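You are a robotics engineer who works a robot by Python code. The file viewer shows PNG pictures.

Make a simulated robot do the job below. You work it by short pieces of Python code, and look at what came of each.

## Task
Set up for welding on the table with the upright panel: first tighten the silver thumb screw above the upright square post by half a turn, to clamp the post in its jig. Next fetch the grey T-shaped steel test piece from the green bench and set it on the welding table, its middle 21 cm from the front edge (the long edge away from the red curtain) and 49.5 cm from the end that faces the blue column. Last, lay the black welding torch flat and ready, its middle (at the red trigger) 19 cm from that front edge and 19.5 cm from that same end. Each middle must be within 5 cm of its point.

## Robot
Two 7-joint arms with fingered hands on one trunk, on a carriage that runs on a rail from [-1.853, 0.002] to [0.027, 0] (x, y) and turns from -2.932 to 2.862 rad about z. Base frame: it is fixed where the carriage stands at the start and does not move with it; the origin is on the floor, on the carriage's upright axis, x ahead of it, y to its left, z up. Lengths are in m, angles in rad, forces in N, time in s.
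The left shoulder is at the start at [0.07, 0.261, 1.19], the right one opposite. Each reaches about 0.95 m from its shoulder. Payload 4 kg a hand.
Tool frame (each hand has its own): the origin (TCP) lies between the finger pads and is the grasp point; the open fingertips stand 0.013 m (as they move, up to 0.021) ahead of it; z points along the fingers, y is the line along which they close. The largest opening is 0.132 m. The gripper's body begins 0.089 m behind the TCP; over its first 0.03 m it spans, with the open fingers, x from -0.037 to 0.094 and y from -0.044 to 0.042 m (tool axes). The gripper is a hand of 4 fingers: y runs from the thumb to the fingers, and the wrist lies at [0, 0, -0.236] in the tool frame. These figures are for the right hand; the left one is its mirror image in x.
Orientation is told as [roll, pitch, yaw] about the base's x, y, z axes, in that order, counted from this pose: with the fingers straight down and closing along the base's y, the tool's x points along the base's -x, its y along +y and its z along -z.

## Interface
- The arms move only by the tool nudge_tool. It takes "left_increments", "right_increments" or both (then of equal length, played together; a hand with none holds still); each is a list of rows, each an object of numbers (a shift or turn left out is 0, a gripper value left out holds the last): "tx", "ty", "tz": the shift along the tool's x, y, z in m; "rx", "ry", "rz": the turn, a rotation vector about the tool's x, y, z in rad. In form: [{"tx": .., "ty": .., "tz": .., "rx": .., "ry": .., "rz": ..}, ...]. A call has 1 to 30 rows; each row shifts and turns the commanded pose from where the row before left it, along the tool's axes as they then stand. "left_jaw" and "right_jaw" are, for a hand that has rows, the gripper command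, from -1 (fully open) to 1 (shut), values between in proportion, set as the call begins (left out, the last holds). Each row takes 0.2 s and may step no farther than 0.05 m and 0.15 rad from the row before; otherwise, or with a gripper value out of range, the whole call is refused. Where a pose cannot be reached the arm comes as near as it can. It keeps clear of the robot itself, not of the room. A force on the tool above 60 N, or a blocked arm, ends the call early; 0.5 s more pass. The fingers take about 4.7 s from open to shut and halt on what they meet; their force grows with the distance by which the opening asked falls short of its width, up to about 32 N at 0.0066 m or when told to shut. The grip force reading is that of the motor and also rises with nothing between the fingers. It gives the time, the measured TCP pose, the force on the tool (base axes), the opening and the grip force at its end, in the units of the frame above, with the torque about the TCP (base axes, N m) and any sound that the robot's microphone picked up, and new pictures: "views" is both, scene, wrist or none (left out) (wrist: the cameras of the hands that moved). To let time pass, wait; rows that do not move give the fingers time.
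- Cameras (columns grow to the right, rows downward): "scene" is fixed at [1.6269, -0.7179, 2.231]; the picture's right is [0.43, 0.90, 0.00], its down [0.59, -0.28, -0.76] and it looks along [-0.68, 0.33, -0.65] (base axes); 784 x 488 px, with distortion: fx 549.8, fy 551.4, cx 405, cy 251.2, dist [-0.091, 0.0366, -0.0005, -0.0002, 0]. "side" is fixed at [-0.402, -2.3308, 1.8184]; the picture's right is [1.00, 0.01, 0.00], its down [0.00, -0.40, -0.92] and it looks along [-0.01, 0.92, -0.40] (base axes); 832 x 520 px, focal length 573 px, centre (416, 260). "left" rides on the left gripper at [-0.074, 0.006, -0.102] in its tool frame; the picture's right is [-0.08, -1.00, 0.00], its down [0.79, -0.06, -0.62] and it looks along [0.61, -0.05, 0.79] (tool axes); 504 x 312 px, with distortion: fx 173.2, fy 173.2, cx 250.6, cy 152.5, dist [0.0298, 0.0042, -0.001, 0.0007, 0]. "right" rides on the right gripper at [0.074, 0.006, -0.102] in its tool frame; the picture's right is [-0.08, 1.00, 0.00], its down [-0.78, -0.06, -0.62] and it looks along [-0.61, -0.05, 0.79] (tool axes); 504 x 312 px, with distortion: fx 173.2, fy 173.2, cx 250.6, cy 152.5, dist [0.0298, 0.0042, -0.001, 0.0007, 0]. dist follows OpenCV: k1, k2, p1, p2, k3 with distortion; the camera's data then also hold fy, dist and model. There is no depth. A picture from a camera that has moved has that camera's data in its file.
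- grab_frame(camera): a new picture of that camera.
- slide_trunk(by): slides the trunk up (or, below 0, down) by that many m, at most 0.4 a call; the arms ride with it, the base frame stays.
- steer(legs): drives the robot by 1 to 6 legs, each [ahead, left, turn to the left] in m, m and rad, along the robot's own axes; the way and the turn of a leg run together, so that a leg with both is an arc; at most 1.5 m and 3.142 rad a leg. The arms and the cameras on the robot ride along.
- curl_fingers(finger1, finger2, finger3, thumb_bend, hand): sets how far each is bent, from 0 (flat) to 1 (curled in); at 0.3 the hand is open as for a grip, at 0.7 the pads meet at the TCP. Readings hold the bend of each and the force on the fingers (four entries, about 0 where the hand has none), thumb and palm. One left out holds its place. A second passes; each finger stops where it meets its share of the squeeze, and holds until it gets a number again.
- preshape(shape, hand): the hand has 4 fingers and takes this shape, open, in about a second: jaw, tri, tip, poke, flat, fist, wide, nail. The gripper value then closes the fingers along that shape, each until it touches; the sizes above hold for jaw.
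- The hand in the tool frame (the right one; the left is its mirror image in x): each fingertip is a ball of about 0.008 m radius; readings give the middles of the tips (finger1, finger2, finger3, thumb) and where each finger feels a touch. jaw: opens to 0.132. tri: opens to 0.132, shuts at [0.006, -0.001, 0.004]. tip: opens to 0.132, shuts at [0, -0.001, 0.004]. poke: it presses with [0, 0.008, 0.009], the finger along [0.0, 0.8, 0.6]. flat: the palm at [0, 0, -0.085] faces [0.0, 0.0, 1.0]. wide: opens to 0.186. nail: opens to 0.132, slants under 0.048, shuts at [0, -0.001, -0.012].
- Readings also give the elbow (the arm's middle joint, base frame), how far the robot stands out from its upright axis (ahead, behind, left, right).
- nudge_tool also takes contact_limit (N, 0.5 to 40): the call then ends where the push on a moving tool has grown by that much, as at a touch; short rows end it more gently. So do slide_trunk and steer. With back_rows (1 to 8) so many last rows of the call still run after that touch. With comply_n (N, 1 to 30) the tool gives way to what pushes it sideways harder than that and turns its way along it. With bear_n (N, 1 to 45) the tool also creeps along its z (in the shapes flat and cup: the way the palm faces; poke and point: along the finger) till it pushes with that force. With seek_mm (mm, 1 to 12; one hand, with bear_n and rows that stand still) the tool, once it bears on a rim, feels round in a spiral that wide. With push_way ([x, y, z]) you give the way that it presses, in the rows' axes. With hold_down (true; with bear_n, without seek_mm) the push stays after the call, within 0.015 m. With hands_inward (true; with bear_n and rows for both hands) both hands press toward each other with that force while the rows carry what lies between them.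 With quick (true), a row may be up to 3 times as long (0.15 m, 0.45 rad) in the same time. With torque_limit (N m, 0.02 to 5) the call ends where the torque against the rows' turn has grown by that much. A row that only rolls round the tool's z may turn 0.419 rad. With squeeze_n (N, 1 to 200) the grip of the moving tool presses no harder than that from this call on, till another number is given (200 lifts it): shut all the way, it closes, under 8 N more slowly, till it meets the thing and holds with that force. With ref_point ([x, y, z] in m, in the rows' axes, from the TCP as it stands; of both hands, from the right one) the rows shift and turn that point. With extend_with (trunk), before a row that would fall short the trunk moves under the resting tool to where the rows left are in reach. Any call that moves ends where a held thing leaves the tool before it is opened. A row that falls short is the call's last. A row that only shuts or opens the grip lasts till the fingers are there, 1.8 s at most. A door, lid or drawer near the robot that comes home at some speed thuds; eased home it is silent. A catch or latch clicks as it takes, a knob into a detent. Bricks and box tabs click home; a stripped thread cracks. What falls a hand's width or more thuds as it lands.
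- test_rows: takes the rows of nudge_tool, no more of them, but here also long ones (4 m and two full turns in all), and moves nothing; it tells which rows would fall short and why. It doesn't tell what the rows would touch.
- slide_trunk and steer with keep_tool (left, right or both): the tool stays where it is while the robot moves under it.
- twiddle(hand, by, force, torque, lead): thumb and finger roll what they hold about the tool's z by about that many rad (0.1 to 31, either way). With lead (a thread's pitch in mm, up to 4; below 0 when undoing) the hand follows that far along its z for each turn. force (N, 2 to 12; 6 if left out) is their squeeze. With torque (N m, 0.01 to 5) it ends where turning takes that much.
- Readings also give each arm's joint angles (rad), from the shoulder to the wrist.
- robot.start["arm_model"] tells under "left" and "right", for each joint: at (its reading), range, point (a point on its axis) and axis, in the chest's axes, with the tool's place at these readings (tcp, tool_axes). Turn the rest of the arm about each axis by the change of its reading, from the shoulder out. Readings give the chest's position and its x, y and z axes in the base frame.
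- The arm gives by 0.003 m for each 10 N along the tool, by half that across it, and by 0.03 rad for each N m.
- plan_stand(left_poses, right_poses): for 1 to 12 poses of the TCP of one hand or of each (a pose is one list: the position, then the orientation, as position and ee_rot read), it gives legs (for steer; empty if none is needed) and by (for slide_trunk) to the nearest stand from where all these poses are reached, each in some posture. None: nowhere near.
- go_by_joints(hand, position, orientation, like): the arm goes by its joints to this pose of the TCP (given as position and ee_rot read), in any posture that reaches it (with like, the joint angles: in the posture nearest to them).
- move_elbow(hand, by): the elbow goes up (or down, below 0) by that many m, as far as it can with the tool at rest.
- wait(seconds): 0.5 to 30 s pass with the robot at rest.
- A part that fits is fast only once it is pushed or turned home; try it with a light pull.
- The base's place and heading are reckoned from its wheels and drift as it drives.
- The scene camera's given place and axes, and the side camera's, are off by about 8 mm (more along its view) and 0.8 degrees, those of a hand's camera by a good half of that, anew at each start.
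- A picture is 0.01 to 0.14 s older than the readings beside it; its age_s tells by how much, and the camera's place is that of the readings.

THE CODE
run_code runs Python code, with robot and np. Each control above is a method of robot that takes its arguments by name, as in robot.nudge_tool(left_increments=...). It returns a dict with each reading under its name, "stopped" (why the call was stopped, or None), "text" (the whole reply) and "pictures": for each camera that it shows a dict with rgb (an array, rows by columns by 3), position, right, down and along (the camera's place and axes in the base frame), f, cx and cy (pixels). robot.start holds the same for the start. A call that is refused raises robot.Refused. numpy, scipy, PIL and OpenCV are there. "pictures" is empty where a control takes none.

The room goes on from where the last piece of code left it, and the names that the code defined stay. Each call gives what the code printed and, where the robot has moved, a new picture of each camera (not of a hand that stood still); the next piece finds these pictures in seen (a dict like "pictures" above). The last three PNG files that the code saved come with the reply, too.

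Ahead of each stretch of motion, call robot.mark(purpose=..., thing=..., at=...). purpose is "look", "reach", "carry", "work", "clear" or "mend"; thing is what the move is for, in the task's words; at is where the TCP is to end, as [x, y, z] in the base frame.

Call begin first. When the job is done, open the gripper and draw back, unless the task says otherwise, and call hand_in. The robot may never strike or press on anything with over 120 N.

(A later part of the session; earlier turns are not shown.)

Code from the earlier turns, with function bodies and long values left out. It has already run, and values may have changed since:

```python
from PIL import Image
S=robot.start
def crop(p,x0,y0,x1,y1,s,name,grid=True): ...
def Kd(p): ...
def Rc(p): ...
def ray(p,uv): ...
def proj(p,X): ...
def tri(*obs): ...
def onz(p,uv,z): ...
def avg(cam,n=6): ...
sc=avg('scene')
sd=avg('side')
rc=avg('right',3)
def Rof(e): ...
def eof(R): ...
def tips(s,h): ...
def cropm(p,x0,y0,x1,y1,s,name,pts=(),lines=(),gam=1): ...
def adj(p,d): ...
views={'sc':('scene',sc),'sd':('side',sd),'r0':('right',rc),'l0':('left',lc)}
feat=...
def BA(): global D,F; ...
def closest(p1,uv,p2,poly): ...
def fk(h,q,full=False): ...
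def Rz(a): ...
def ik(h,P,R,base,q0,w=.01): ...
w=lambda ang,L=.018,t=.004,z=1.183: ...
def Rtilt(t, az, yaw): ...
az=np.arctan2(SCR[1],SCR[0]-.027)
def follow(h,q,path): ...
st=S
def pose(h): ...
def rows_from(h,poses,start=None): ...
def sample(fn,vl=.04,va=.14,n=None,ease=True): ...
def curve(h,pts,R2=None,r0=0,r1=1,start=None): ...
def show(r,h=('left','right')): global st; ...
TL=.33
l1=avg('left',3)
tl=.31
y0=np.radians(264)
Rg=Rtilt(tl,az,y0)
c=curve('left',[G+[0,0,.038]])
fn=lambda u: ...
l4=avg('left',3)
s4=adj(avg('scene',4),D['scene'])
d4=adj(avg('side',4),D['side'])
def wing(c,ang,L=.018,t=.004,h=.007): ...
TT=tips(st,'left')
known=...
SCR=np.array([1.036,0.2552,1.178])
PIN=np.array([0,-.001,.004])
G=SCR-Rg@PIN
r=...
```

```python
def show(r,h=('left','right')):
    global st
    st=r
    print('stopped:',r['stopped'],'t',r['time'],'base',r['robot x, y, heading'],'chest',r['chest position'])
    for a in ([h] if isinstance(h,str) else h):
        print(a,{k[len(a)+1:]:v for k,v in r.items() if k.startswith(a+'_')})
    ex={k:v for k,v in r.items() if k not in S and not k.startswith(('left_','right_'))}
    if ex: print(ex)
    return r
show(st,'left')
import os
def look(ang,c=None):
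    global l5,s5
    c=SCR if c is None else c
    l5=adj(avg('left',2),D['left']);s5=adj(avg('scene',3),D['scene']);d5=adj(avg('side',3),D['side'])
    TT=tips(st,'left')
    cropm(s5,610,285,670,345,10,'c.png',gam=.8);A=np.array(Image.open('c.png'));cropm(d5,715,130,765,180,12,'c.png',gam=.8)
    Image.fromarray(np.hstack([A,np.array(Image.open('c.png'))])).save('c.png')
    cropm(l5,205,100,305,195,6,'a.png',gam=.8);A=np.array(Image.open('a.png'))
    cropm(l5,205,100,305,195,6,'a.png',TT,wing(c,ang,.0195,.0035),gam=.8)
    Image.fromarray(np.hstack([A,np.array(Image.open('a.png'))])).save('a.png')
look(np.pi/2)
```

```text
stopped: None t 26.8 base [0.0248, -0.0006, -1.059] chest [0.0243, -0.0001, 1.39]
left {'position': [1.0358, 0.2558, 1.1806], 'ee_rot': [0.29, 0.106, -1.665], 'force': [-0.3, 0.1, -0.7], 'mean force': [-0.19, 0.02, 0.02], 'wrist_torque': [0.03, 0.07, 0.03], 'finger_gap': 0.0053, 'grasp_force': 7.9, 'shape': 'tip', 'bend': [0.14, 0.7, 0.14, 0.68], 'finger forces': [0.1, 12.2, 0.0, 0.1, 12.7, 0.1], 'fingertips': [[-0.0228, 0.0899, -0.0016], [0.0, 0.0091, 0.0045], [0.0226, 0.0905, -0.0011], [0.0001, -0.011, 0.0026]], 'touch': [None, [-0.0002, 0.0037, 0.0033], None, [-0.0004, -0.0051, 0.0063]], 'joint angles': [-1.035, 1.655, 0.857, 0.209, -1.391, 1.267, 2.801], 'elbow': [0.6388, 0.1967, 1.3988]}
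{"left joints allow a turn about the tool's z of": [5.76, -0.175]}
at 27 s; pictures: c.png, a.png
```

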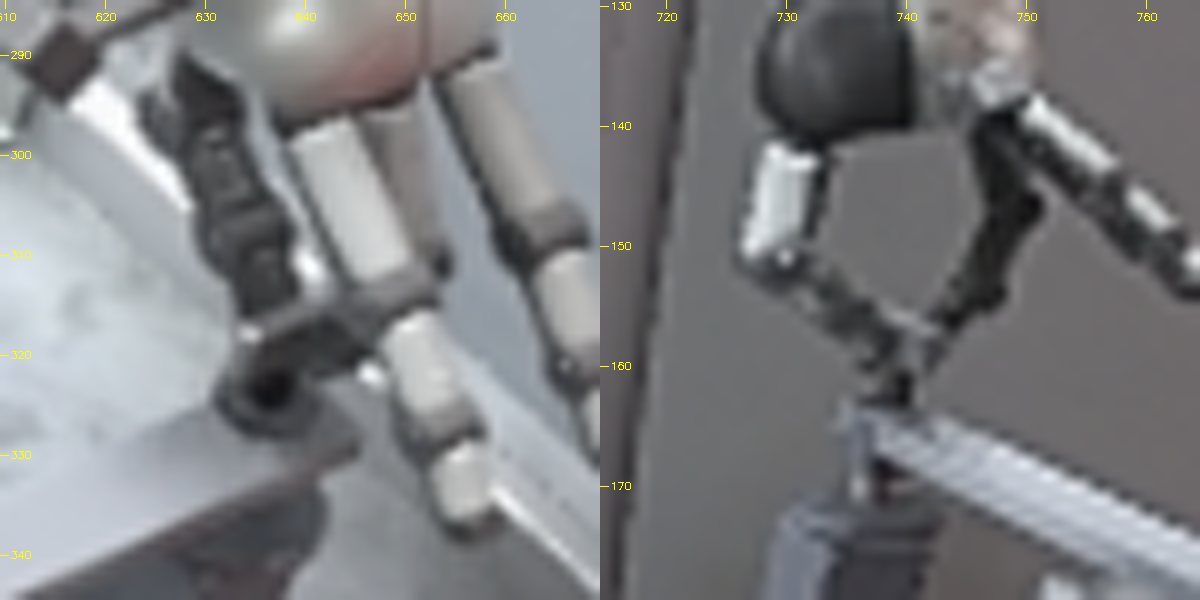

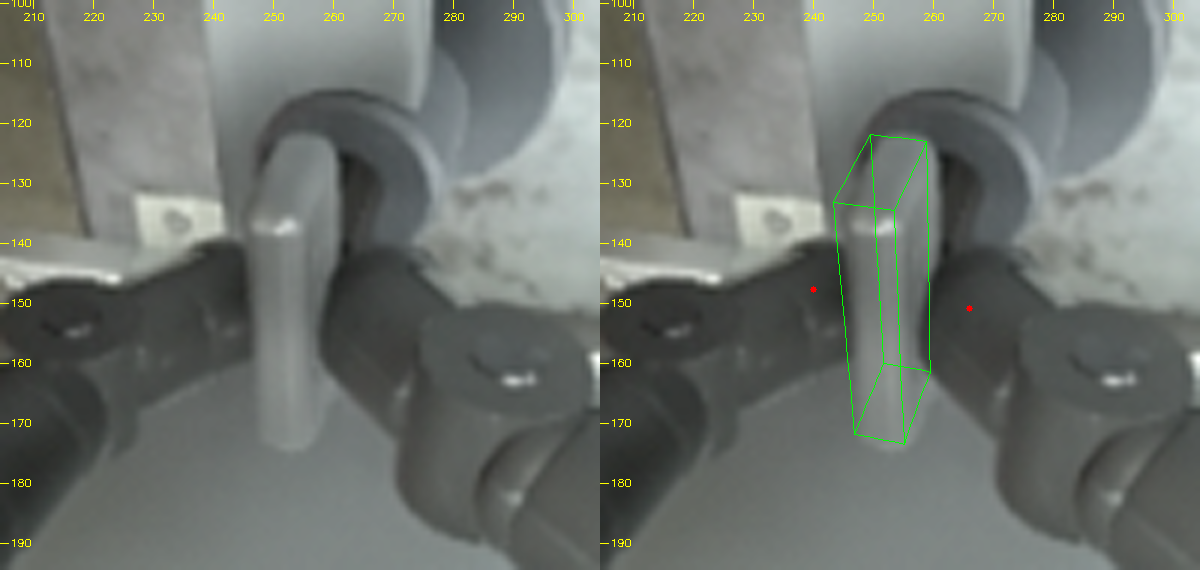

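```python
robot.mark(purpose='work',thing='silver thumb screw',at=G.tolist())
SCR=np.array([1.0358,0.2558,1.1775])
def turn(a0,a1,step=.15):
    n=int(np.ceil(abs(a1-a0)/step));ps=[]
    for a in np.linspace(a0,a1,n+1)[1:]:
        R=Rtilt(tl,az,y0-a);ps.append((SCR-R@PIN,R))
    return show(robot.nudge_tool(left_increments=rows_from('left',ps),torque_limit=0.8),'left')
turn(0,1.05)
look(np.radians(84)-1.05)
```

```text
stopped: None t 29.4 base [0.0248, -0.0006, -1.061] chest [0.0263, -0.0007, 1.3887]
left {'position': [1.0372, 0.2564, 1.1818], 'ee_rot': [0.053, 0.308, -2.713], 'force': [2.1, -0.3, -0.5], 'wrist_torque': [-0.07, 0.05, 0.08], 'finger_gap': 0.0037, 'grasp_force': 18.2, 'shape': 'tip', 'bend': [0.16, 0.7, 0.16, 0.69], 'finger forces': [0.0, 17.1, 0.0, 0.0, 15.4, 0.0], 'fingertips': [[-0.0235, 0.0863, 0.0006], [0.0, 0.0091, 0.0045], [0.0224, 0.0865, 0.0001], [-0.0001, -0.0115, 0.004]], 'touch': [None, [-0.001, 0.0034, 0.0041], None, [0.0022, -0.0051, 0.005]], 'joint angles': [-0.948, 1.648, 0.785, 0.232, -1.408, 1.264, 1.773], 'elbow': [0.6352, 0.2002, 1.3999]}
{"left joints allow a turn about the tool's z of": [4.712, -1.222]}
at 29 s; pictures: scene, left, side, c.png, a.png
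```

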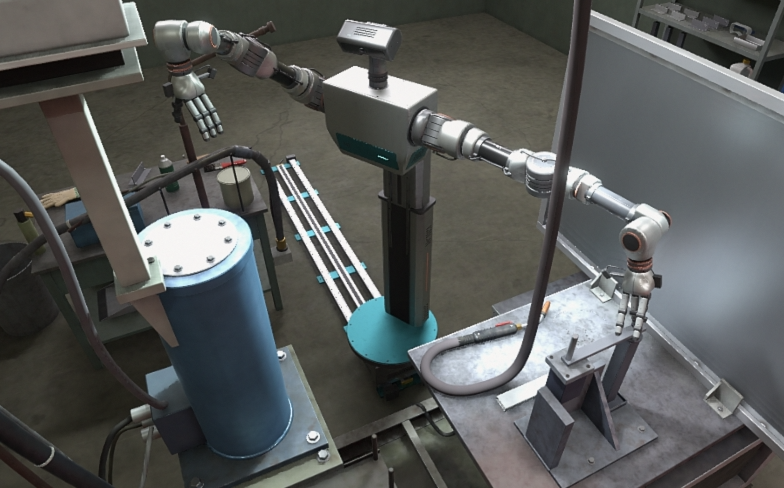

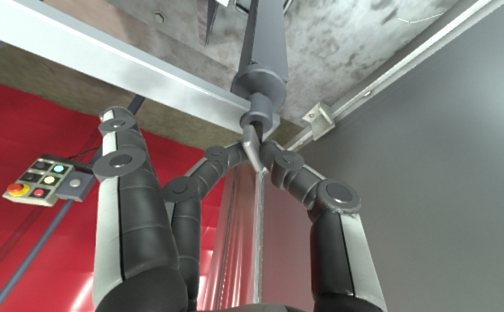

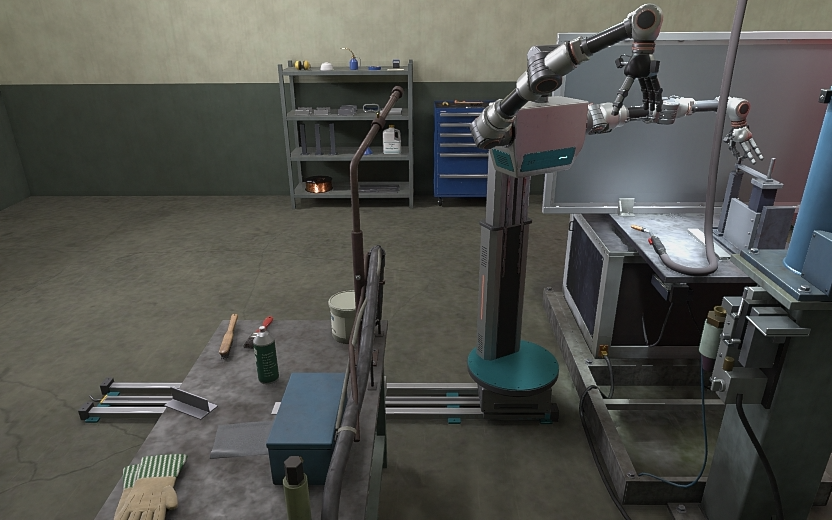

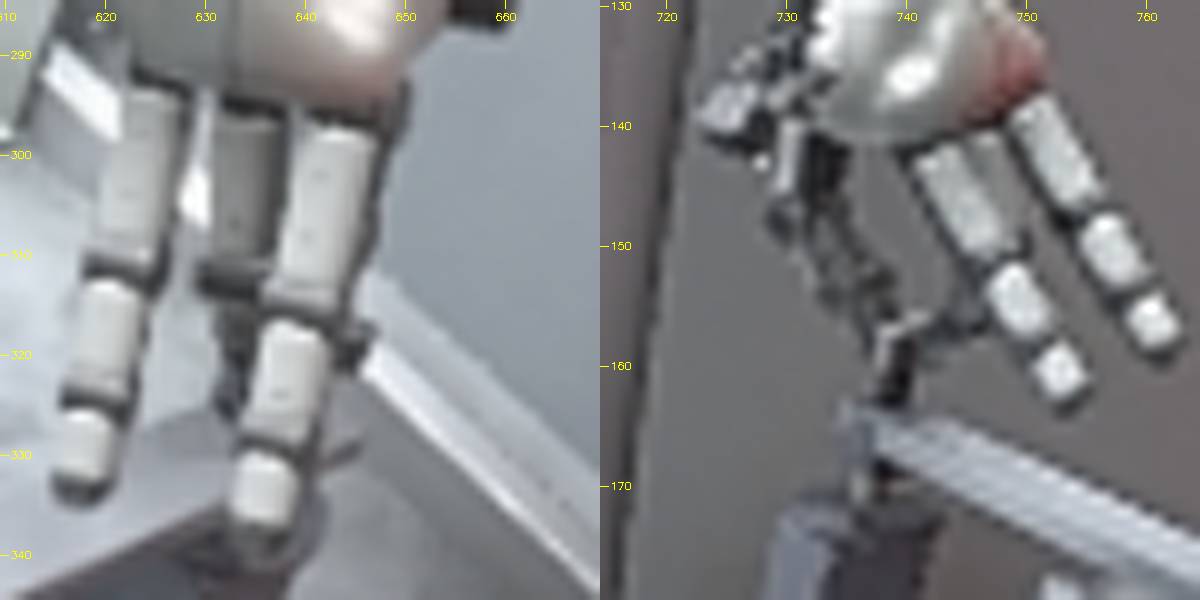

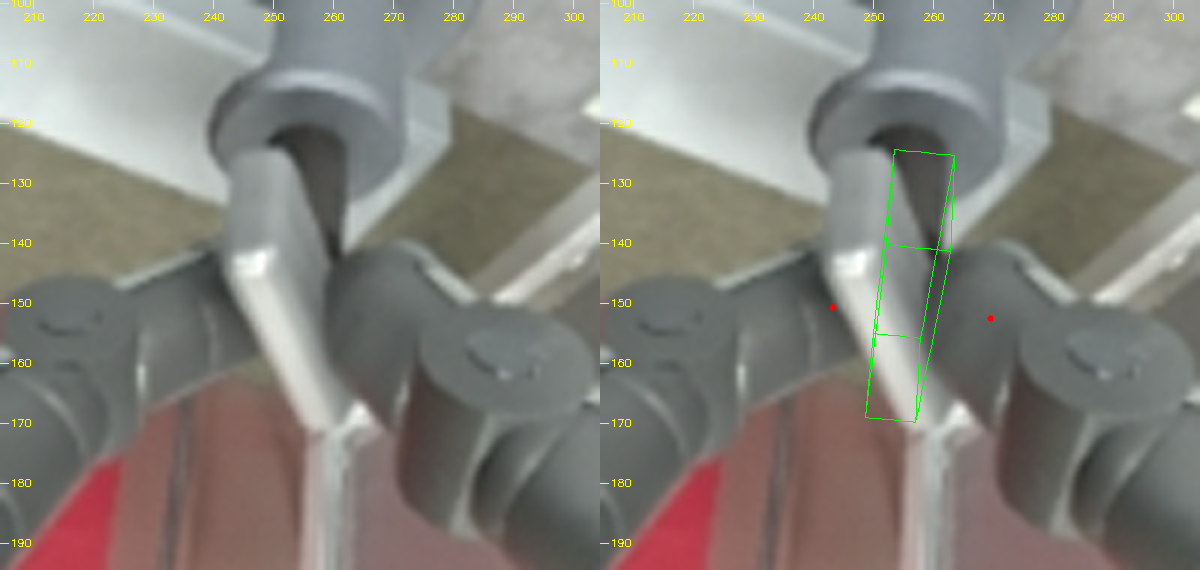

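```python
def wang(a,b,z=1.184):
    A=onz(l5,a,z);B=onz(l5,b,z);d=B-A;print('wing',np.degrees(np.arctan2(d[1],d[0])).round(1),np.linalg.norm(d).round(4),(A+B)/2)
wang((247,143.5),(257.5,171))
turn(1.05,2.8)
look(np.radians(84+18)-2.8)
```

```text
wing 40.1 0.0388 [1.03985 0.2562  1.184  ]
stopped: None t 32.1 base [0.0248, -0.0006, -1.059] chest [0.0264, -0.0004, 1.3887]
left {'position': [1.0303, 0.2554, 1.1814], 'ee_rot': [-0.304, 0.002, 1.81], 'force': [2.6, -0.1, 0.2], 'wrist_torque': [-0.22, 0.24, 0.14], 'finger_gap': 0.0044, 'grasp_force': 17.9, 'shape': 'tip', 'bend': [0.16, 0.71, 0.16, 0.68], 'finger forces': [0.1, 20.7, 0.0, 0.0, 22.6, 0.0], 'fingertips': [[-0.0235, 0.0863, 0.0006], [0.0002, 0.0071, 0.004], [0.0224, 0.0865, 0.0001], [0.0004, -0.0155, 0.0053]], 'touch': [None, [-0.0008, 0.0036, 0.0104], None, [0.0018, -0.0087, 0.0033]], 'joint angles': [-0.726, 1.614, 0.693, 0.293, -1.541, 1.288, 0.052], 'elbow': [0.6322, 0.2081, 1.4048]}
{"left joints allow a turn about the tool's z of": [2.967, -2.967]}
at 32 s; pictures: scene, left, side, c.png, a.png
```

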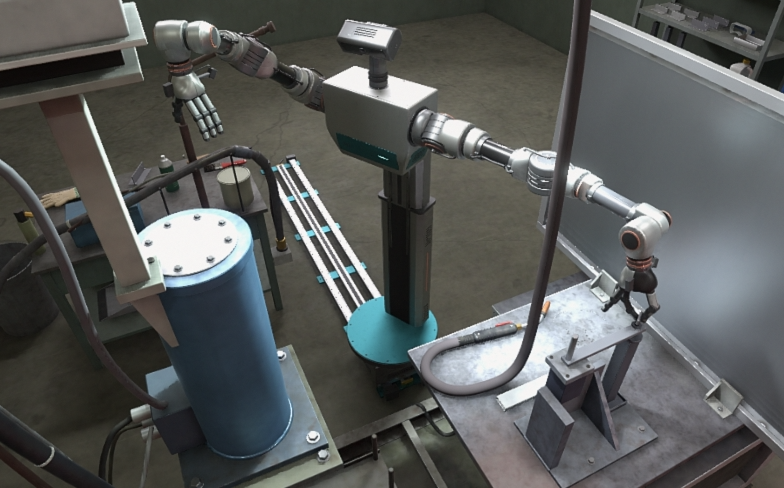

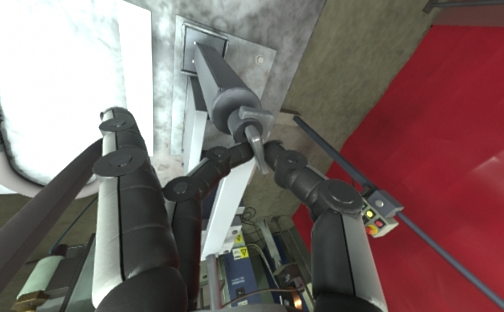

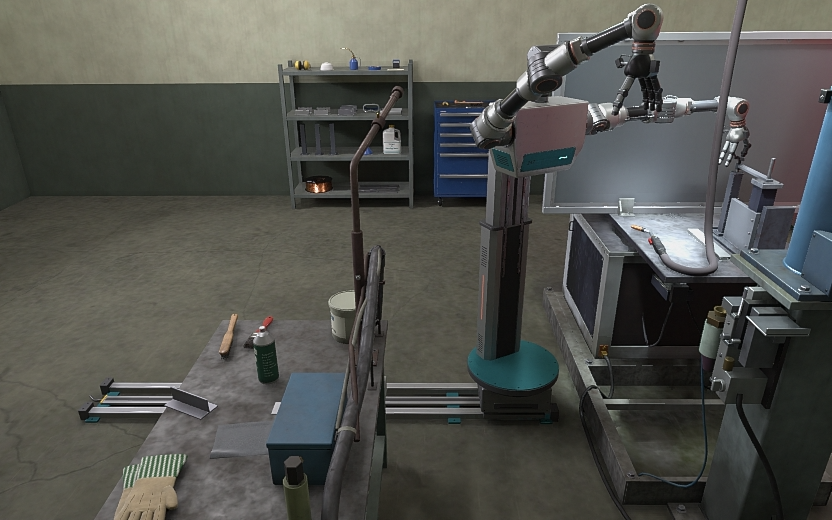

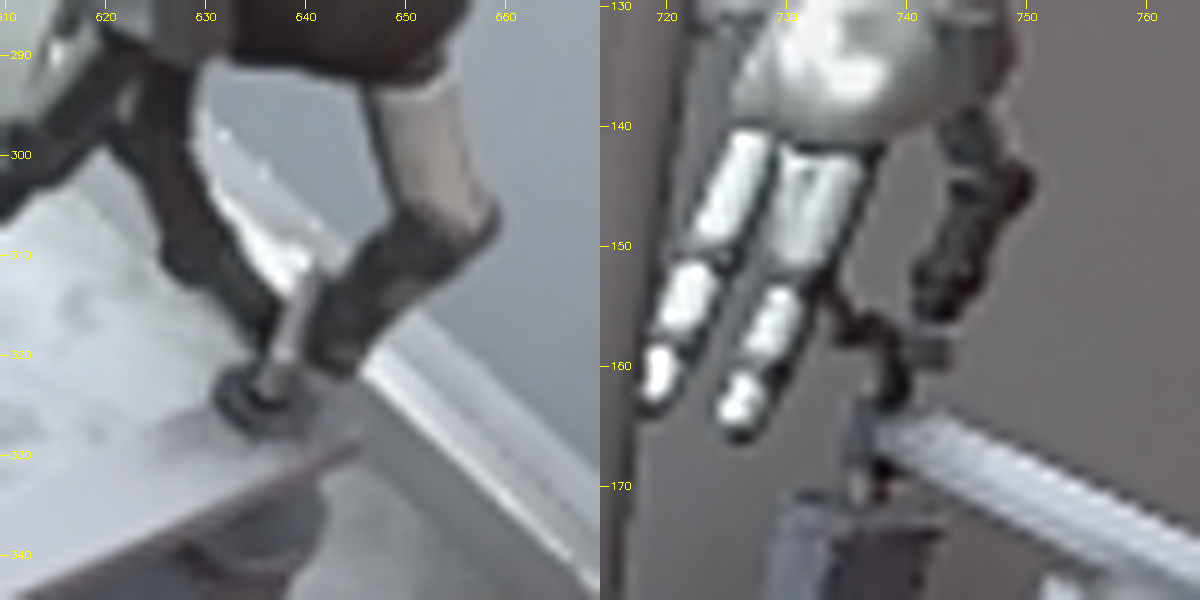

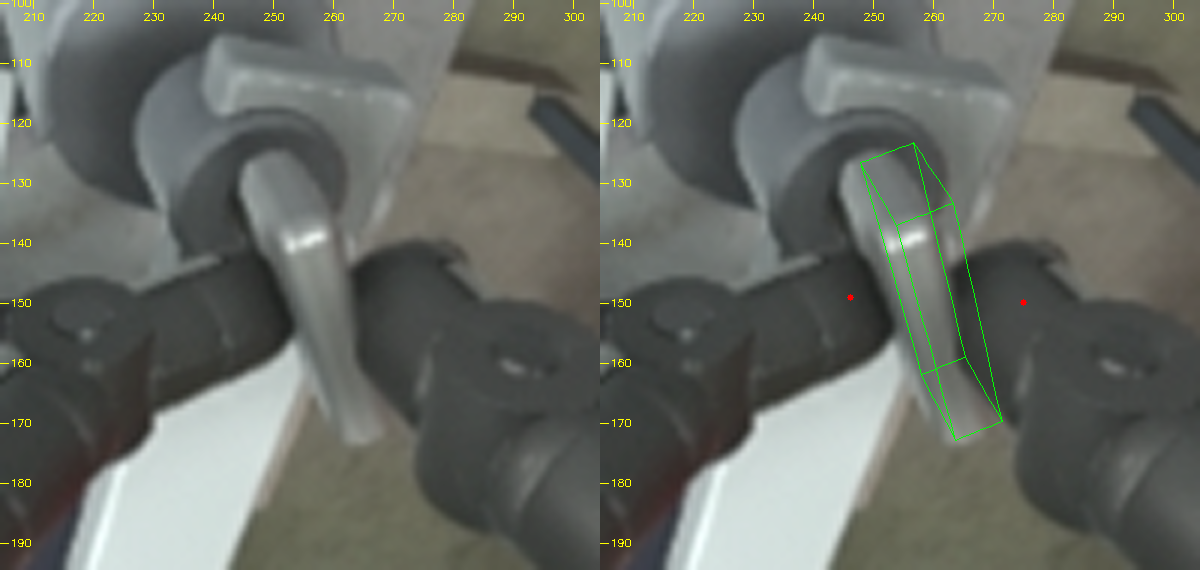

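```python
wang((255.5,139),(265,172.5))
a=onz(s5,(641.5,311.3),1.184);b=onz(s5,(637.7,320.3),1.184);print(np.degrees(np.arctan2(*(b-a)[[1,0]])),(a+b)/2)
def roll(da,shift=(0,0,0),step=.12):
    P,R=pose('left');n=int(np.ceil(abs(da)/step));ps=[]
    for u in np.linspace(0,1,n+1)[1:]:
        R2=R@Rz(da*u);ps.append((P+R@PIN-R2@PIN+np.array(shift)*u,R2))
    return show(robot.nudge_tool(left_increments=rows_from('left',ps),torque_limit=0.6),'left')
roll(np.radians(36),(.002,0,0))
look(-np.pi/2)
```

```text
wing -57.8 0.0373 [1.03465 0.253   1.184  ]
-59.010164371177936 [1.0369  0.25595 1.184  ]
stopped: None t 33.7 base [0.0248, -0.0006, -1.059] chest [0.0234, 0.001, 1.3888]
left {'position': [1.0332, 0.2559, 1.182], 'ee_rot': [-0.249, -0.176, 1.208], 'force': [1.1, 1.4, 0.4], 'wrist_torque': [-0.07, 0.24, 0.3], 'finger_gap': 0.0038, 'grasp_force': 18.3, 'shape': 'tip', 'bend': [0.16, 0.7, 0.16, 0.68], 'finger forces': [0.1, 22.0, 0.1, 0.0, 21.8, 0.0], 'fingertips': [[-0.0235, 0.0863, 0.0006], [-0.0004, 0.0082, 0.005], [0.0224, 0.0865, 0.0001], [-0.0002, -0.014, 0.0043]], 'touch': [None, [-0.0029, 0.0052, 0.0112], None, [0.002, -0.0088, 0.0013]], 'joint angles': [-0.834, 1.646, 0.637, 0.246, -1.377, 1.271, -0.597], 'elbow': [0.6342, 0.1993, 1.4025]}
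{"left joints allow a turn about the tool's z of": [2.269, -3.491]}
at 34 s; pictures: scene, left, side, c.png, a.png
```

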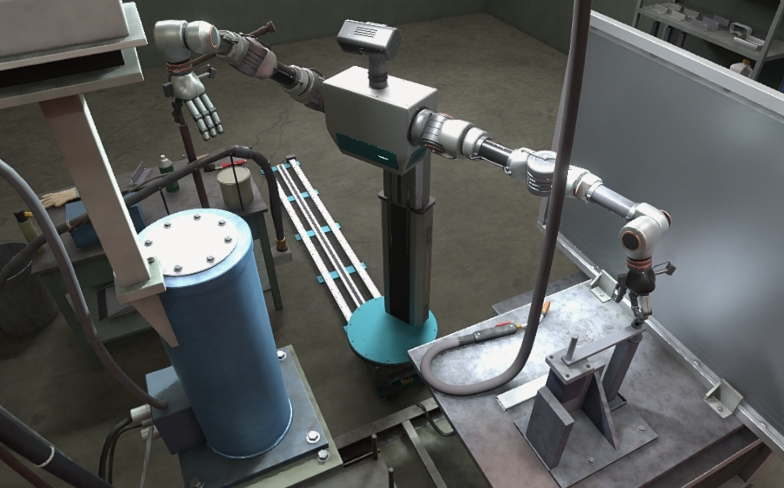

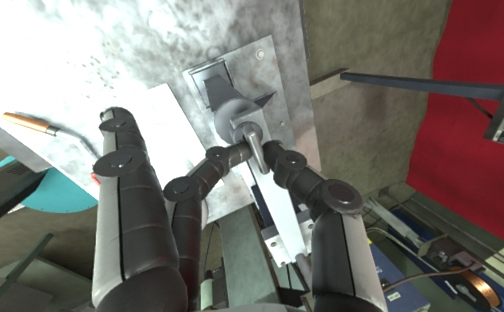

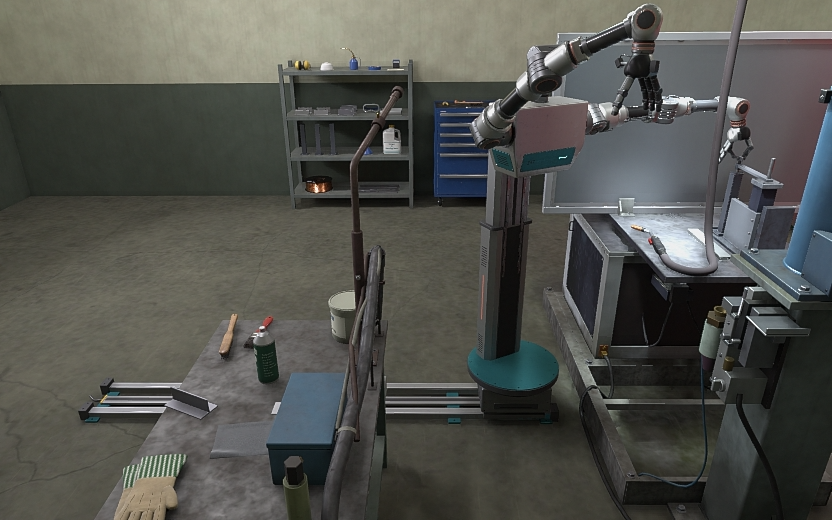

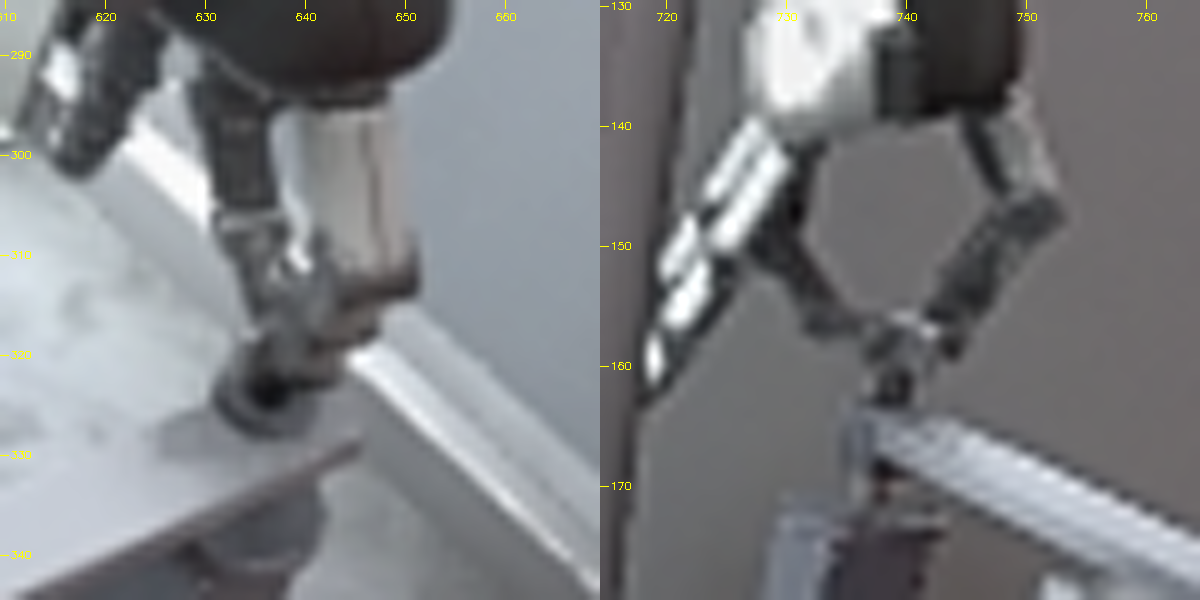

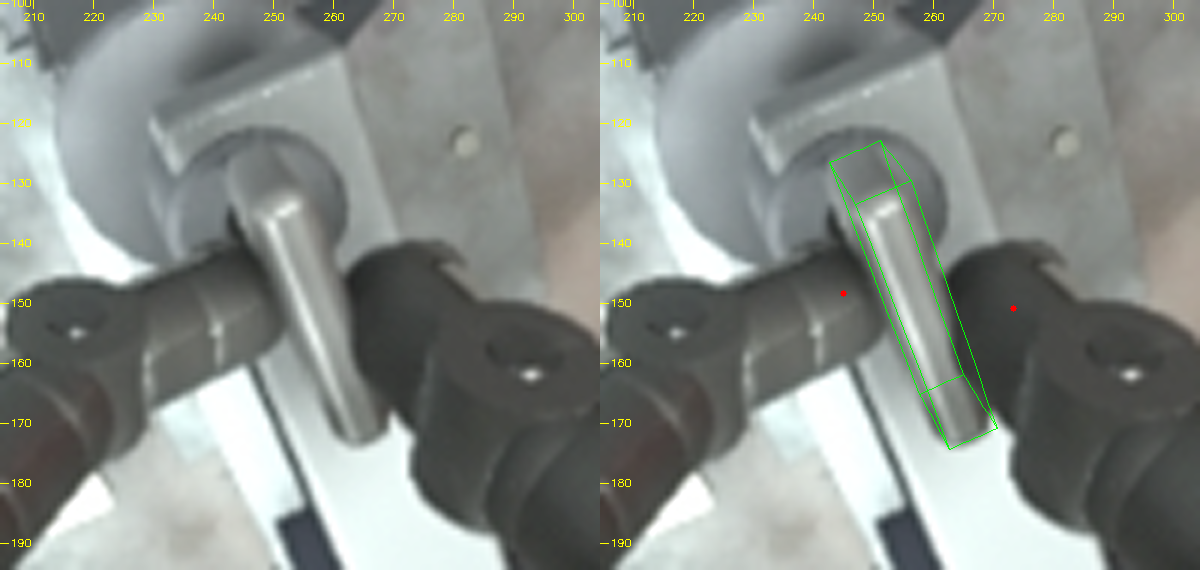

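```python
A=onz(l5,(251.5,133.5),1.184);B=onz(l5,(265.5,172.3),1.184);done=90.4-np.degrees(np.arctan2(*(B-A)[[1,0]]));print('turned',done)
if done<181: roll(np.radians(184-done))
robot.mark(purpose='clear',thing='silver thumb screw',at=[0.86,0.28,1.25])
show(robot.nudge_tool(left_increments=[{}],left_jaw=.45),'left')
look(-np.pi/2)
```

```text
turned 180.86329809234212
stopped: None t 34.1 base [0.0248, -0.0006, -1.059] chest [0.0259, 0.0001, 1.3891]
left {'position': [1.0332, 0.2559, 1.1821], 'ee_rot': [-0.235, -0.186, 1.156], 'force': [3.0, 2.8, 1.6], 'wrist_torque': [-0.1, 0.26, 0.41], 'finger_gap': 0.0037, 'grasp_force': 18.0, 'shape': 'tip', 'bend': [0.16, 0.7, 0.16, 0.68], 'finger forces': [0.1, 23.3, 0.0, 0.0, 26.2, 0.1], 'fingertips': [[-0.0235, 0.0863, 0.0006], [-0.0001, 0.0094, 0.0044], [0.0224, 0.0865, 0.0001], [-0.0002, -0.014, 0.0043]], 'touch': [None, [-0.0042, 0.0057, 0.0125], None, [0.0024, -0.0092, 0.0022]], 'joint angles': [-0.834, 1.648, 0.634, 0.243, -1.374, 1.274, -0.649], 'elbow': [0.6357, 0.2007, 1.4017]}
{"left joints allow a turn about the tool's z of": [2.269, -3.665]}
stopped: None t 36.1 base [0.0248, -0.0006, -1.059] chest [0.0239, -0.0003, 1.3901]
left {'position': [1.0322, 0.2547, 1.1823], 'ee_rot': [-0.233, -0.186, 1.156], 'force': [-0.3, 0.2, 0.0], 'mean force': [2.15, 1.13, 0.42], 'wrist_torque': [0.0, 0.02, 0.02], 'finger_gap': 0.0369, 'grasp_force': 0.1, 'shape': 'tip', 'bend': [0.0, 0.59, 0.0, 0.59], 'finger forces': [0.0, 0.0, 0.0, 0.0, 0.0, 0.0], 'fingertips': [[-0.0228, 0.1031, -0.0124], [0.0002, 0.0264, 0.0053], [0.0229, 0.103, -0.0116], [0.0001, -0.0287, 0.0028]], 'joint angles': [-0.833, 1.648, 0.634, 0.246, -1.375, 1.274, -0.648], 'elbow': [0.6357, 0.2007, 1.4017]}
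{"left joints allow a turn about the tool's z of": [2.269, -3.665]}
at 36 s; pictures: scene, left, side, c.png, a.png
```

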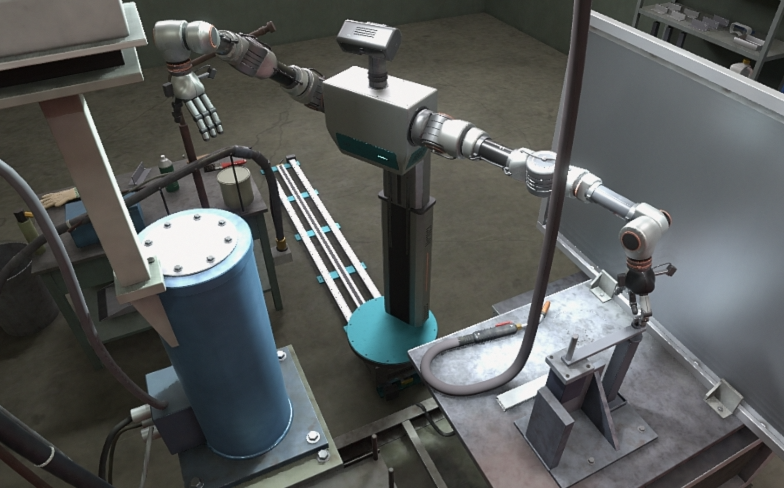

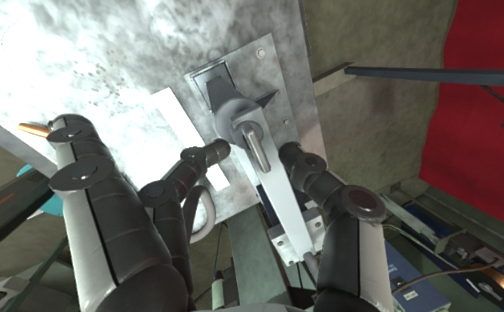

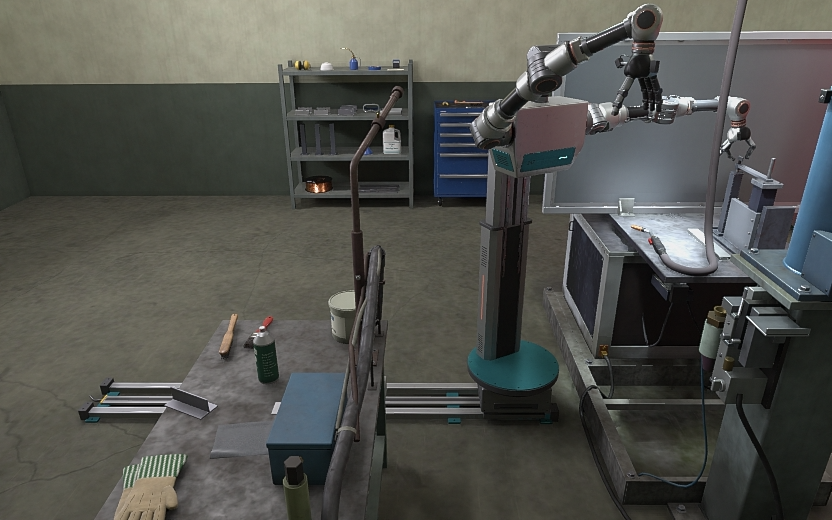

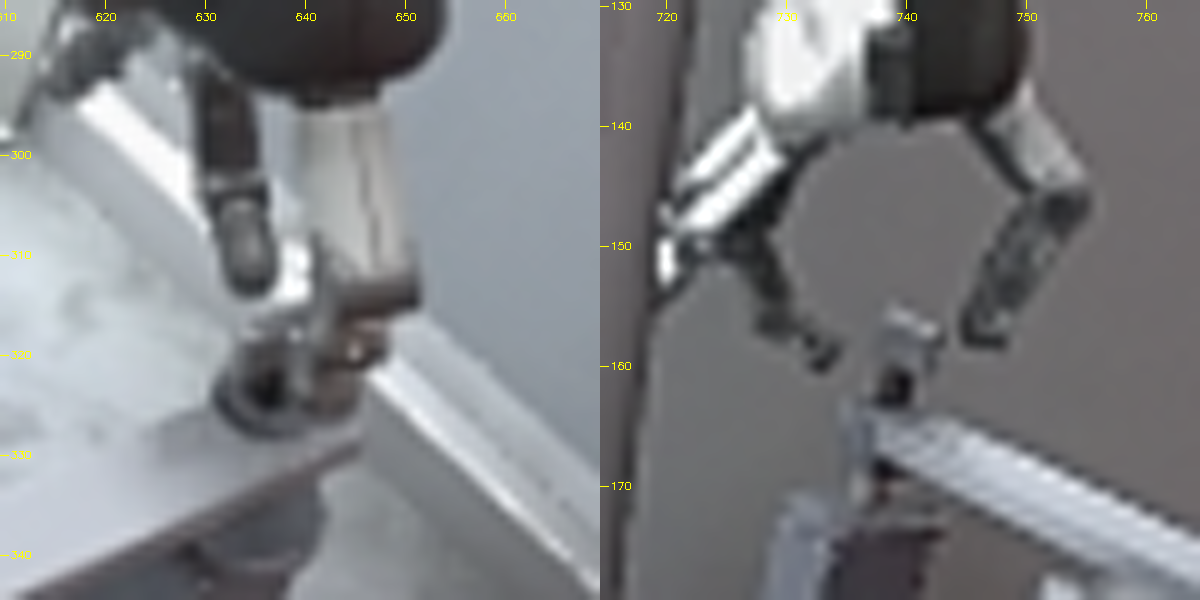

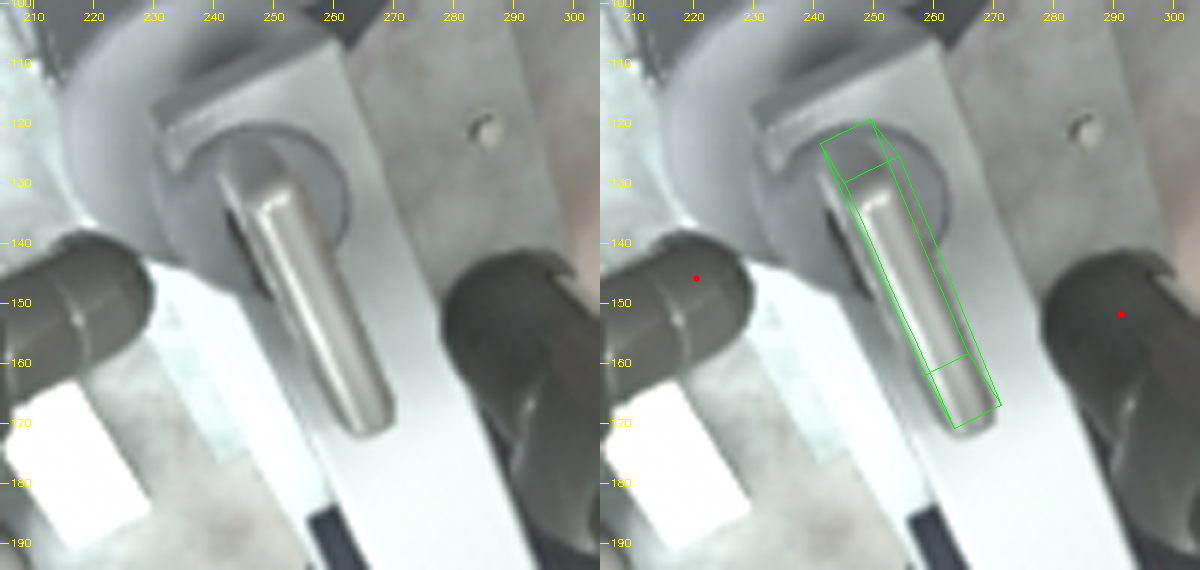

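```python
SC,SD,RC=adj(sc,D['scene']),adj(sd,D['side']),adj(rc,D['right'])
def onx(p,uv,x):
    o,v=ray(p,uv);return (o+v*(x-o[0])/v[0]).round(3)
print('bench hose',[onx(SC,uv,-.572).tolist() for uv in[(240,150),(255,154),(266,164),(273,185),(278,225),(281,243),(291,252)]])
print('profile',[onz(SD,uv,.805).tolist() for uv in[(687,228),(697.5,227.7),(719,256.5),(730,256)]])
zb=F['Tc'][2];print('T base',[onz(SD,uv,zb).tolist() for uv in[(163.7,404.7),(200,418.5),(217.3,405)]],F['Ta'],F['Tb'])
b=np.array(st['chest position']);H=st['robot x, y, heading'][2]
body=lambda v:b+Rz(H)@np.array(v,float)
Lend=body([.24,.30,-.52]);Rend=body([.64,-.10,-.17]);print(Lend,Rend)
PLn,RLn=pose('left')
fl=curve('left',[PLn+[-.010,0,.035],[.97,.26,1.245],[.80,.28,1.21],[.60,.19,1.04],Lend],Rtilt(0,0,1.2),r0=.2)
LEAN=.33
fr=curve('right',[Rend],Rtilt(LEAN,H-.2,H-.2))
pl=sample(fl,vl=.042);pr=sample(fr,n=len(pl))
rl,rr=rows_from('left',pl),rows_from('right',pr)
print(len(rl),robot.test_rows(left_increments=rl,right_increments=rr)['text'])
for h,ps in(('left',pl),('right',pr)):
    o=follow(h,np.array(st[h+'_joint angles']),[(P,R,(b[0],H,b[2])) for P,R in ps])
    for x in o[3::4]+[o[-1]]: print(h,x[0].round(2),round(x[1],3),x[3][3].round(2),(Rz(-H)@(x[3][3]-b)).round(2))
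print([p[0].round(3).tolist() for p in pl[:4]])
```

```text
bench hose [[-0.572, -0.442, 1.011], [-0.572, -0.381, 0.975], [-0.572, -0.341, 0.911], [-0.572, -0.327, 0.793], [-0.572, -0.338, 0.559], [-0.572, -0.339, 0.444], [-0.572, -0.297, 0.368]]
profile [[0.9033, 0.3436, 0.805], [0.9567, 0.3477, 0.805], [0.8943, -0.0113, 0.805], [0.9449, -0.0058, 0.805]]
T base [[-1.2006, -0.9085, 0.6969], [-1.0655, -0.9724, 0.6969], [-1.0348, -0.9091, 0.6969]] [-1.1827298  -0.87935476  0.7425013 ] [-1.04804195 -0.94214507  0.74389914]
[ 0.40299846 -0.06262462  0.8701    ] [ 0.25014967 -0.60726877  1.2201    ]
23 every row is in reach
left fingertips at the last pose, as now bent (base frame): [[0.317, 0.006, 0.873], [0.38, -0.044, 0.856], [0.3, -0.036, 0.872], [0.43, -0.064, 0.859]]
right fingertips at the last pose, as now bent (base frame): [[0.313, -0.564, 1.207], [0.32, -0.585, 1.214], [0.327, -0.605, 1.222], [0.178, -0.63, 1.215]]
left [-0.63  1.2   1.56  1.15 -2.42  1.88 -0.45] 0.0 [0.57 0.3  1.3 ] [ 0.01  0.62 -0.09]
left [-0.86  0.81  1.67  1.72 -2.18  2.01 -0.24] 0.0 [0.45 0.37 1.24] [-0.11  0.55 -0.15]
left [-0.8   0.48  1.45  2.1  -2.19  1.97 -0.06] 0.0 [0.35 0.36 1.17] [-0.16  0.46 -0.22]
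left [-0.75  0.21  1.12  2.35 -2.39  1.89  0.09] 0.0 [0.26 0.32 1.12] [-0.17  0.37 -0.27]
left [-0.64  0.03  0.66  2.42 -2.76  1.85  0.26] 0.0 [0.21 0.26 1.08] [-0.13  0.29 -0.31]
left [-0.54  0.17  0.26  2.31 -2.86  1.8   0.61] 0.0 [0.27 0.24 1.06] [-0.09  0.33 -0.33]
right [ 2.29  0.22 -1.87  1.05  2.19 -1.79 -0.74] 0.0 [-0.08 -0.46  1.63] [ 0.35 -0.31  0.24]
right [ 2.28  0.31 -1.92  1.33  2.14 -1.59 -0.58] 0.0 [-0.1  -0.48  1.62] [ 0.35 -0.35  0.23]
right [ 2.26  0.34 -1.98  1.53  2.06 -1.42 -0.42] 0.0 [-0.12 -0.49  1.61] [ 0.36 -0.36  0.22]
right [ 2.22  0.35 -2.05  1.69  1.93 -1.26 -0.25] 0.0 [-0.11 -0.5   1.6 ] [ 0.36 -0.36  0.21]
right [ 2.18  0.33 -2.13  1.8   1.78 -1.13 -0.06] 0.0 [-0.1  -0.5   1.58] [ 0.38 -0.36  0.19]
right [ 2.14  0.31 -2.19  1.86  1.66 -1.06  0.07] 0.0 [-0.09 -0.51  1.57] [ 0.39 -0.35  0.18]
[[1.029, 0.255, 1.203], [1.003, 0.256, 1.234], [0.963, 0.261, 1.245], [0.922, 0.266, 1.241]]
at 36 s; pictures: scene, side
```

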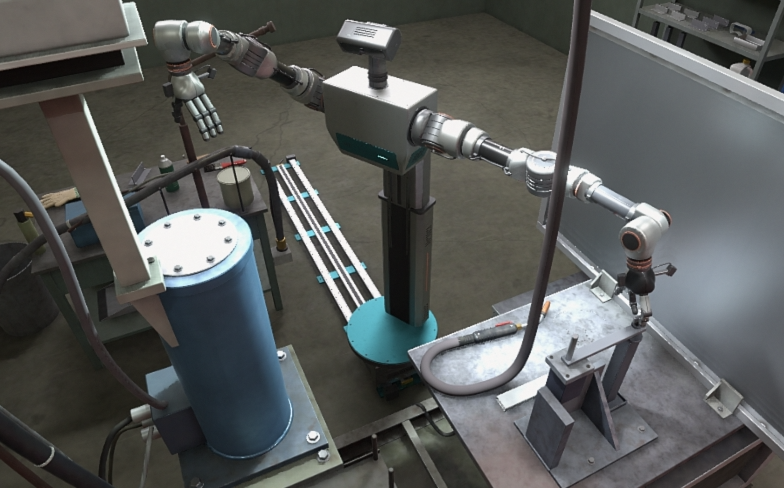

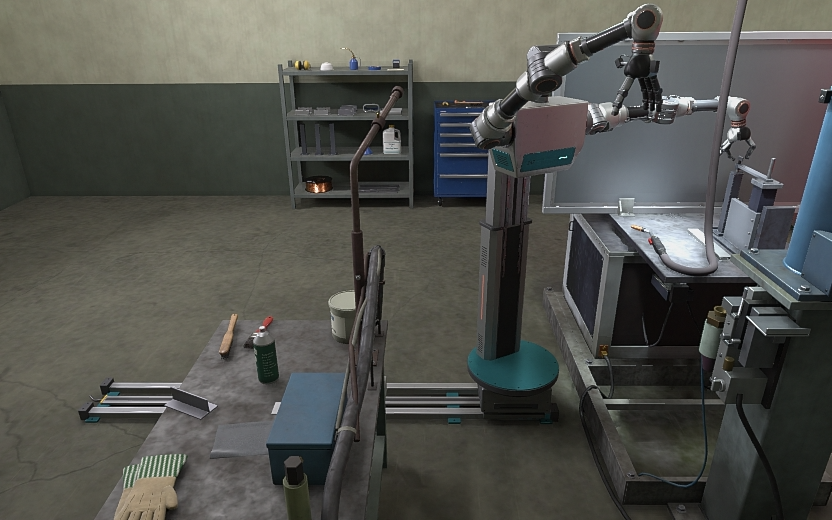

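```python
robot.mark(purpose='clear',thing='silver thumb screw',at=Lend.tolist())
show(robot.nudge_tool(left_increments=rl,right_increments=rr,right_jaw=0.0))
s6=adj(avg('scene',6),D['scene'])
cropm(s6,620,300,660,345,14,'a.png',gam=.9)
```

```text
stopped: None t 42.0 base [0.0248, -0.0006, -1.059] chest [0.0238, -0.0004, 1.3898]
left {'position': [0.4028, -0.0545, 0.862], 'ee_rot': [-0.01, -0.008, 1.187], 'force': [-0.2, -0.1, -0.7], 'wrist_torque': [0.0, -0.01, 0.04], 'finger_gap': 0.0368, 'grasp_force': 0.1, 'shape': 'tip', 'bend': [0.0, 0.59, 0.0, 0.59], 'finger forces': [0.0, 0.1, 0.0, 0.0, 0.0, 0.0], 'fingertips': [[-0.0228, 0.1031, -0.0124], [0.0002, 0.0264, 0.0053], [0.0229, 0.103, -0.0116], [0.0001, -0.0287, 0.0028]], 'joint angles': [-0.545, 0.534, 0.031, 2.269, -2.683, 1.662, 0.988], 'elbow': [0.3824, 0.2798, 1.1003]}
right {'position': [0.2491, -0.6067, 1.2176], 'ee_rot': [0.004, -0.326, -1.256], 'force': [0.2, -0.5, -0.3], 'wrist_torque': [0.0, -0.01, 0.03], 'finger_gap': 0.0655, 'grasp_force': 0.1, 'shape': 'jaw', 'bend': [0.5, 0.5, 0.5, 0.5], 'finger forces': [0.1, 0.1, 0.0, 0.0, 0.0, 0.0], 'fingertips': [[0.0227, 0.0404, 0.0045], [0.0003, 0.0415, 0.0044], [-0.0229, 0.041, 0.0044], [0.0004, -0.0422, 0.0025]], 'joint angles': [2.159, 0.295, -2.21, 1.859, 1.679, -1.031, 0.061], 'elbow': [-0.0907, -0.5042, 1.5746]}
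{"left joints allow a turn about the tool's z of": [4.887, -2.269], "right joints allow a turn about the tool's z of": [2.967, -2.967]}
at 42 s; pictures: scene, right, left, side, a.png
```

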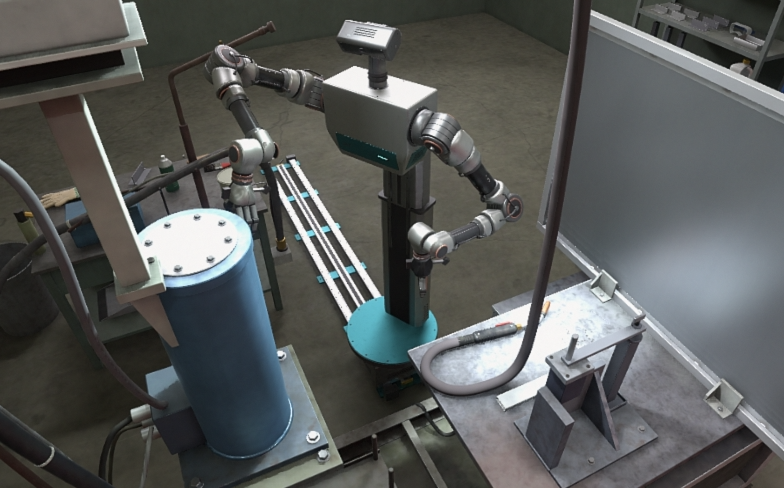

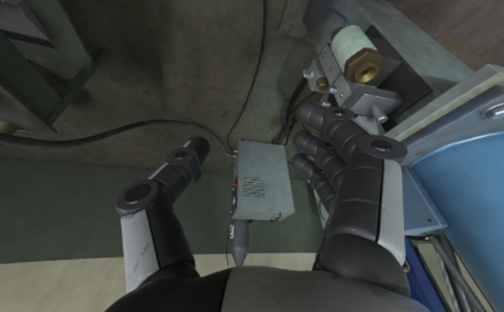

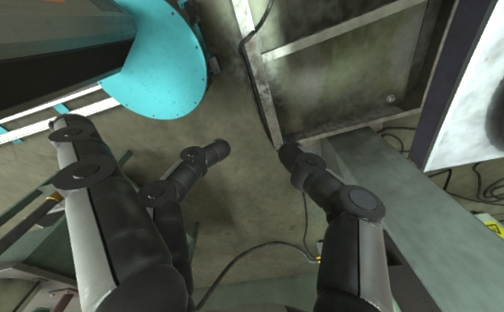

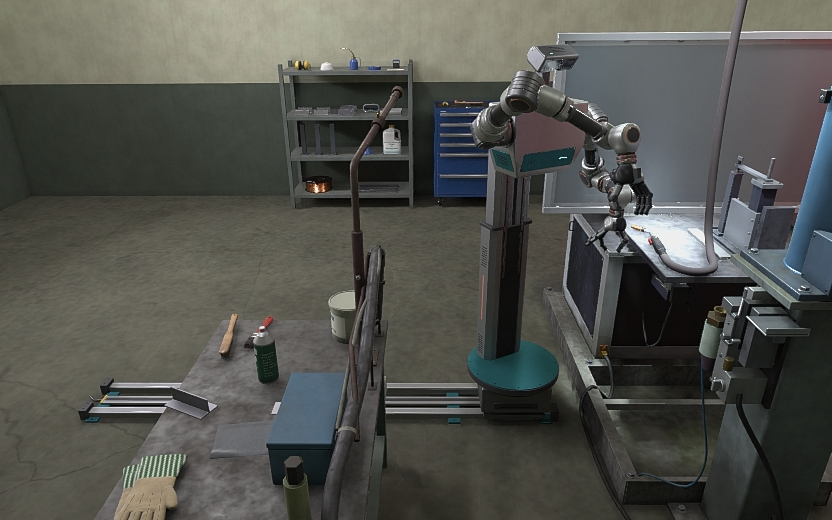

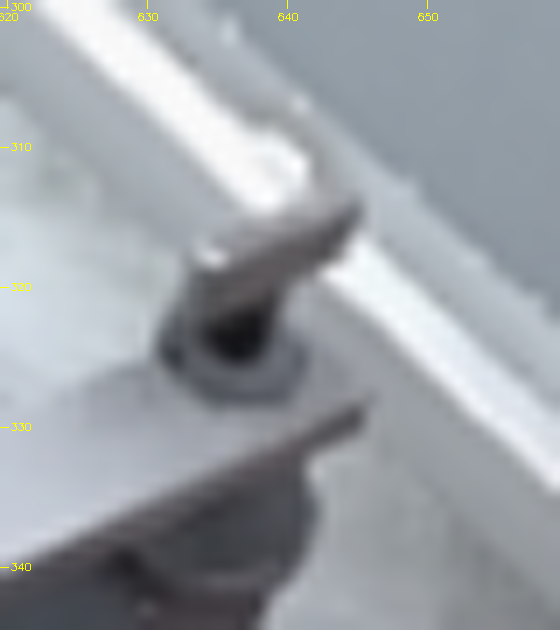

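```python
TC=(F['Ta']+F['Tb'])/2
robot.mark(purpose='reach',thing='grey T-shaped steel test piece',at=(TC+[0,0,-.015]).tolist())
r=show(robot.steer(legs=[[0,0,float(-st['robot x, y, heading'][2])]]),())
if not r['stopped']:
    r=show(robot.slide_trunk(by=-0.25))
print(st['stands out'])
```

```text
stopped: None t 45.2 base [0.0249, 0.0007, -0.003] chest [0.0238, -0.0008, 1.3898]
stopped: None t 48.8 base [0.0249, 0.0007, -0.003] chest [0.0243, -0.0011, 1.1395]
left {'position': [0.2559, 0.3048, 0.614], 'ee_rot': [-0.01, -0.009, 2.248], 'force': [0.7, -0.4, -0.2], 'wrist_torque': [0.0, -0.02, 0.0], 'finger_gap': 0.0368, 'grasp_force': 0.0, 'shape': 'tip', 'bend': [0.0, 0.59, 0.0, 0.59], 'finger forces': [0.1, 0.0, 0.0, 0.1, 0.0, 0.0], 'fingertips': [[-0.0228, 0.1031, -0.0124], [0.0002, 0.0264, 0.0053], [0.0229, 0.103, -0.0116], [0.0001, -0.0287, 0.0028]], 'joint angles': [-0.545, 0.536, 0.033, 2.269, -2.681, 1.662, 0.988], 'elbow': [-0.0436, 0.4498, 0.8499]}
right {'position': [0.6631, -0.0998, 0.9684], 'ee_rot': [0.002, -0.327, -0.197], 'force': [0.0, 0.8, 0.0], 'wrist_torque': [-0.02, 0.0, 0.0], 'finger_gap': 0.0655, 'grasp_force': 0.1, 'shape': 'jaw', 'bend': [0.5, 0.5, 0.5, 0.5], 'finger forces': [0.0, 0.0, 0.0, 0.0, 0.0, 0.0], 'fingertips': [[0.0227, 0.0404, 0.0045], [0.0003, 0.0415, 0.0044], [-0.0229, 0.041, 0.0044], [0.0004, -0.0422, 0.0025]], 'joint angles': [2.157, 0.295, -2.208, 1.857, 1.679, -1.033, 0.061], 'elbow': [0.4084, -0.348, 1.325]}
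[0.681, 2.087, 0.528, 0.419]
at 49 s; pictures: scene, right, left, side
```

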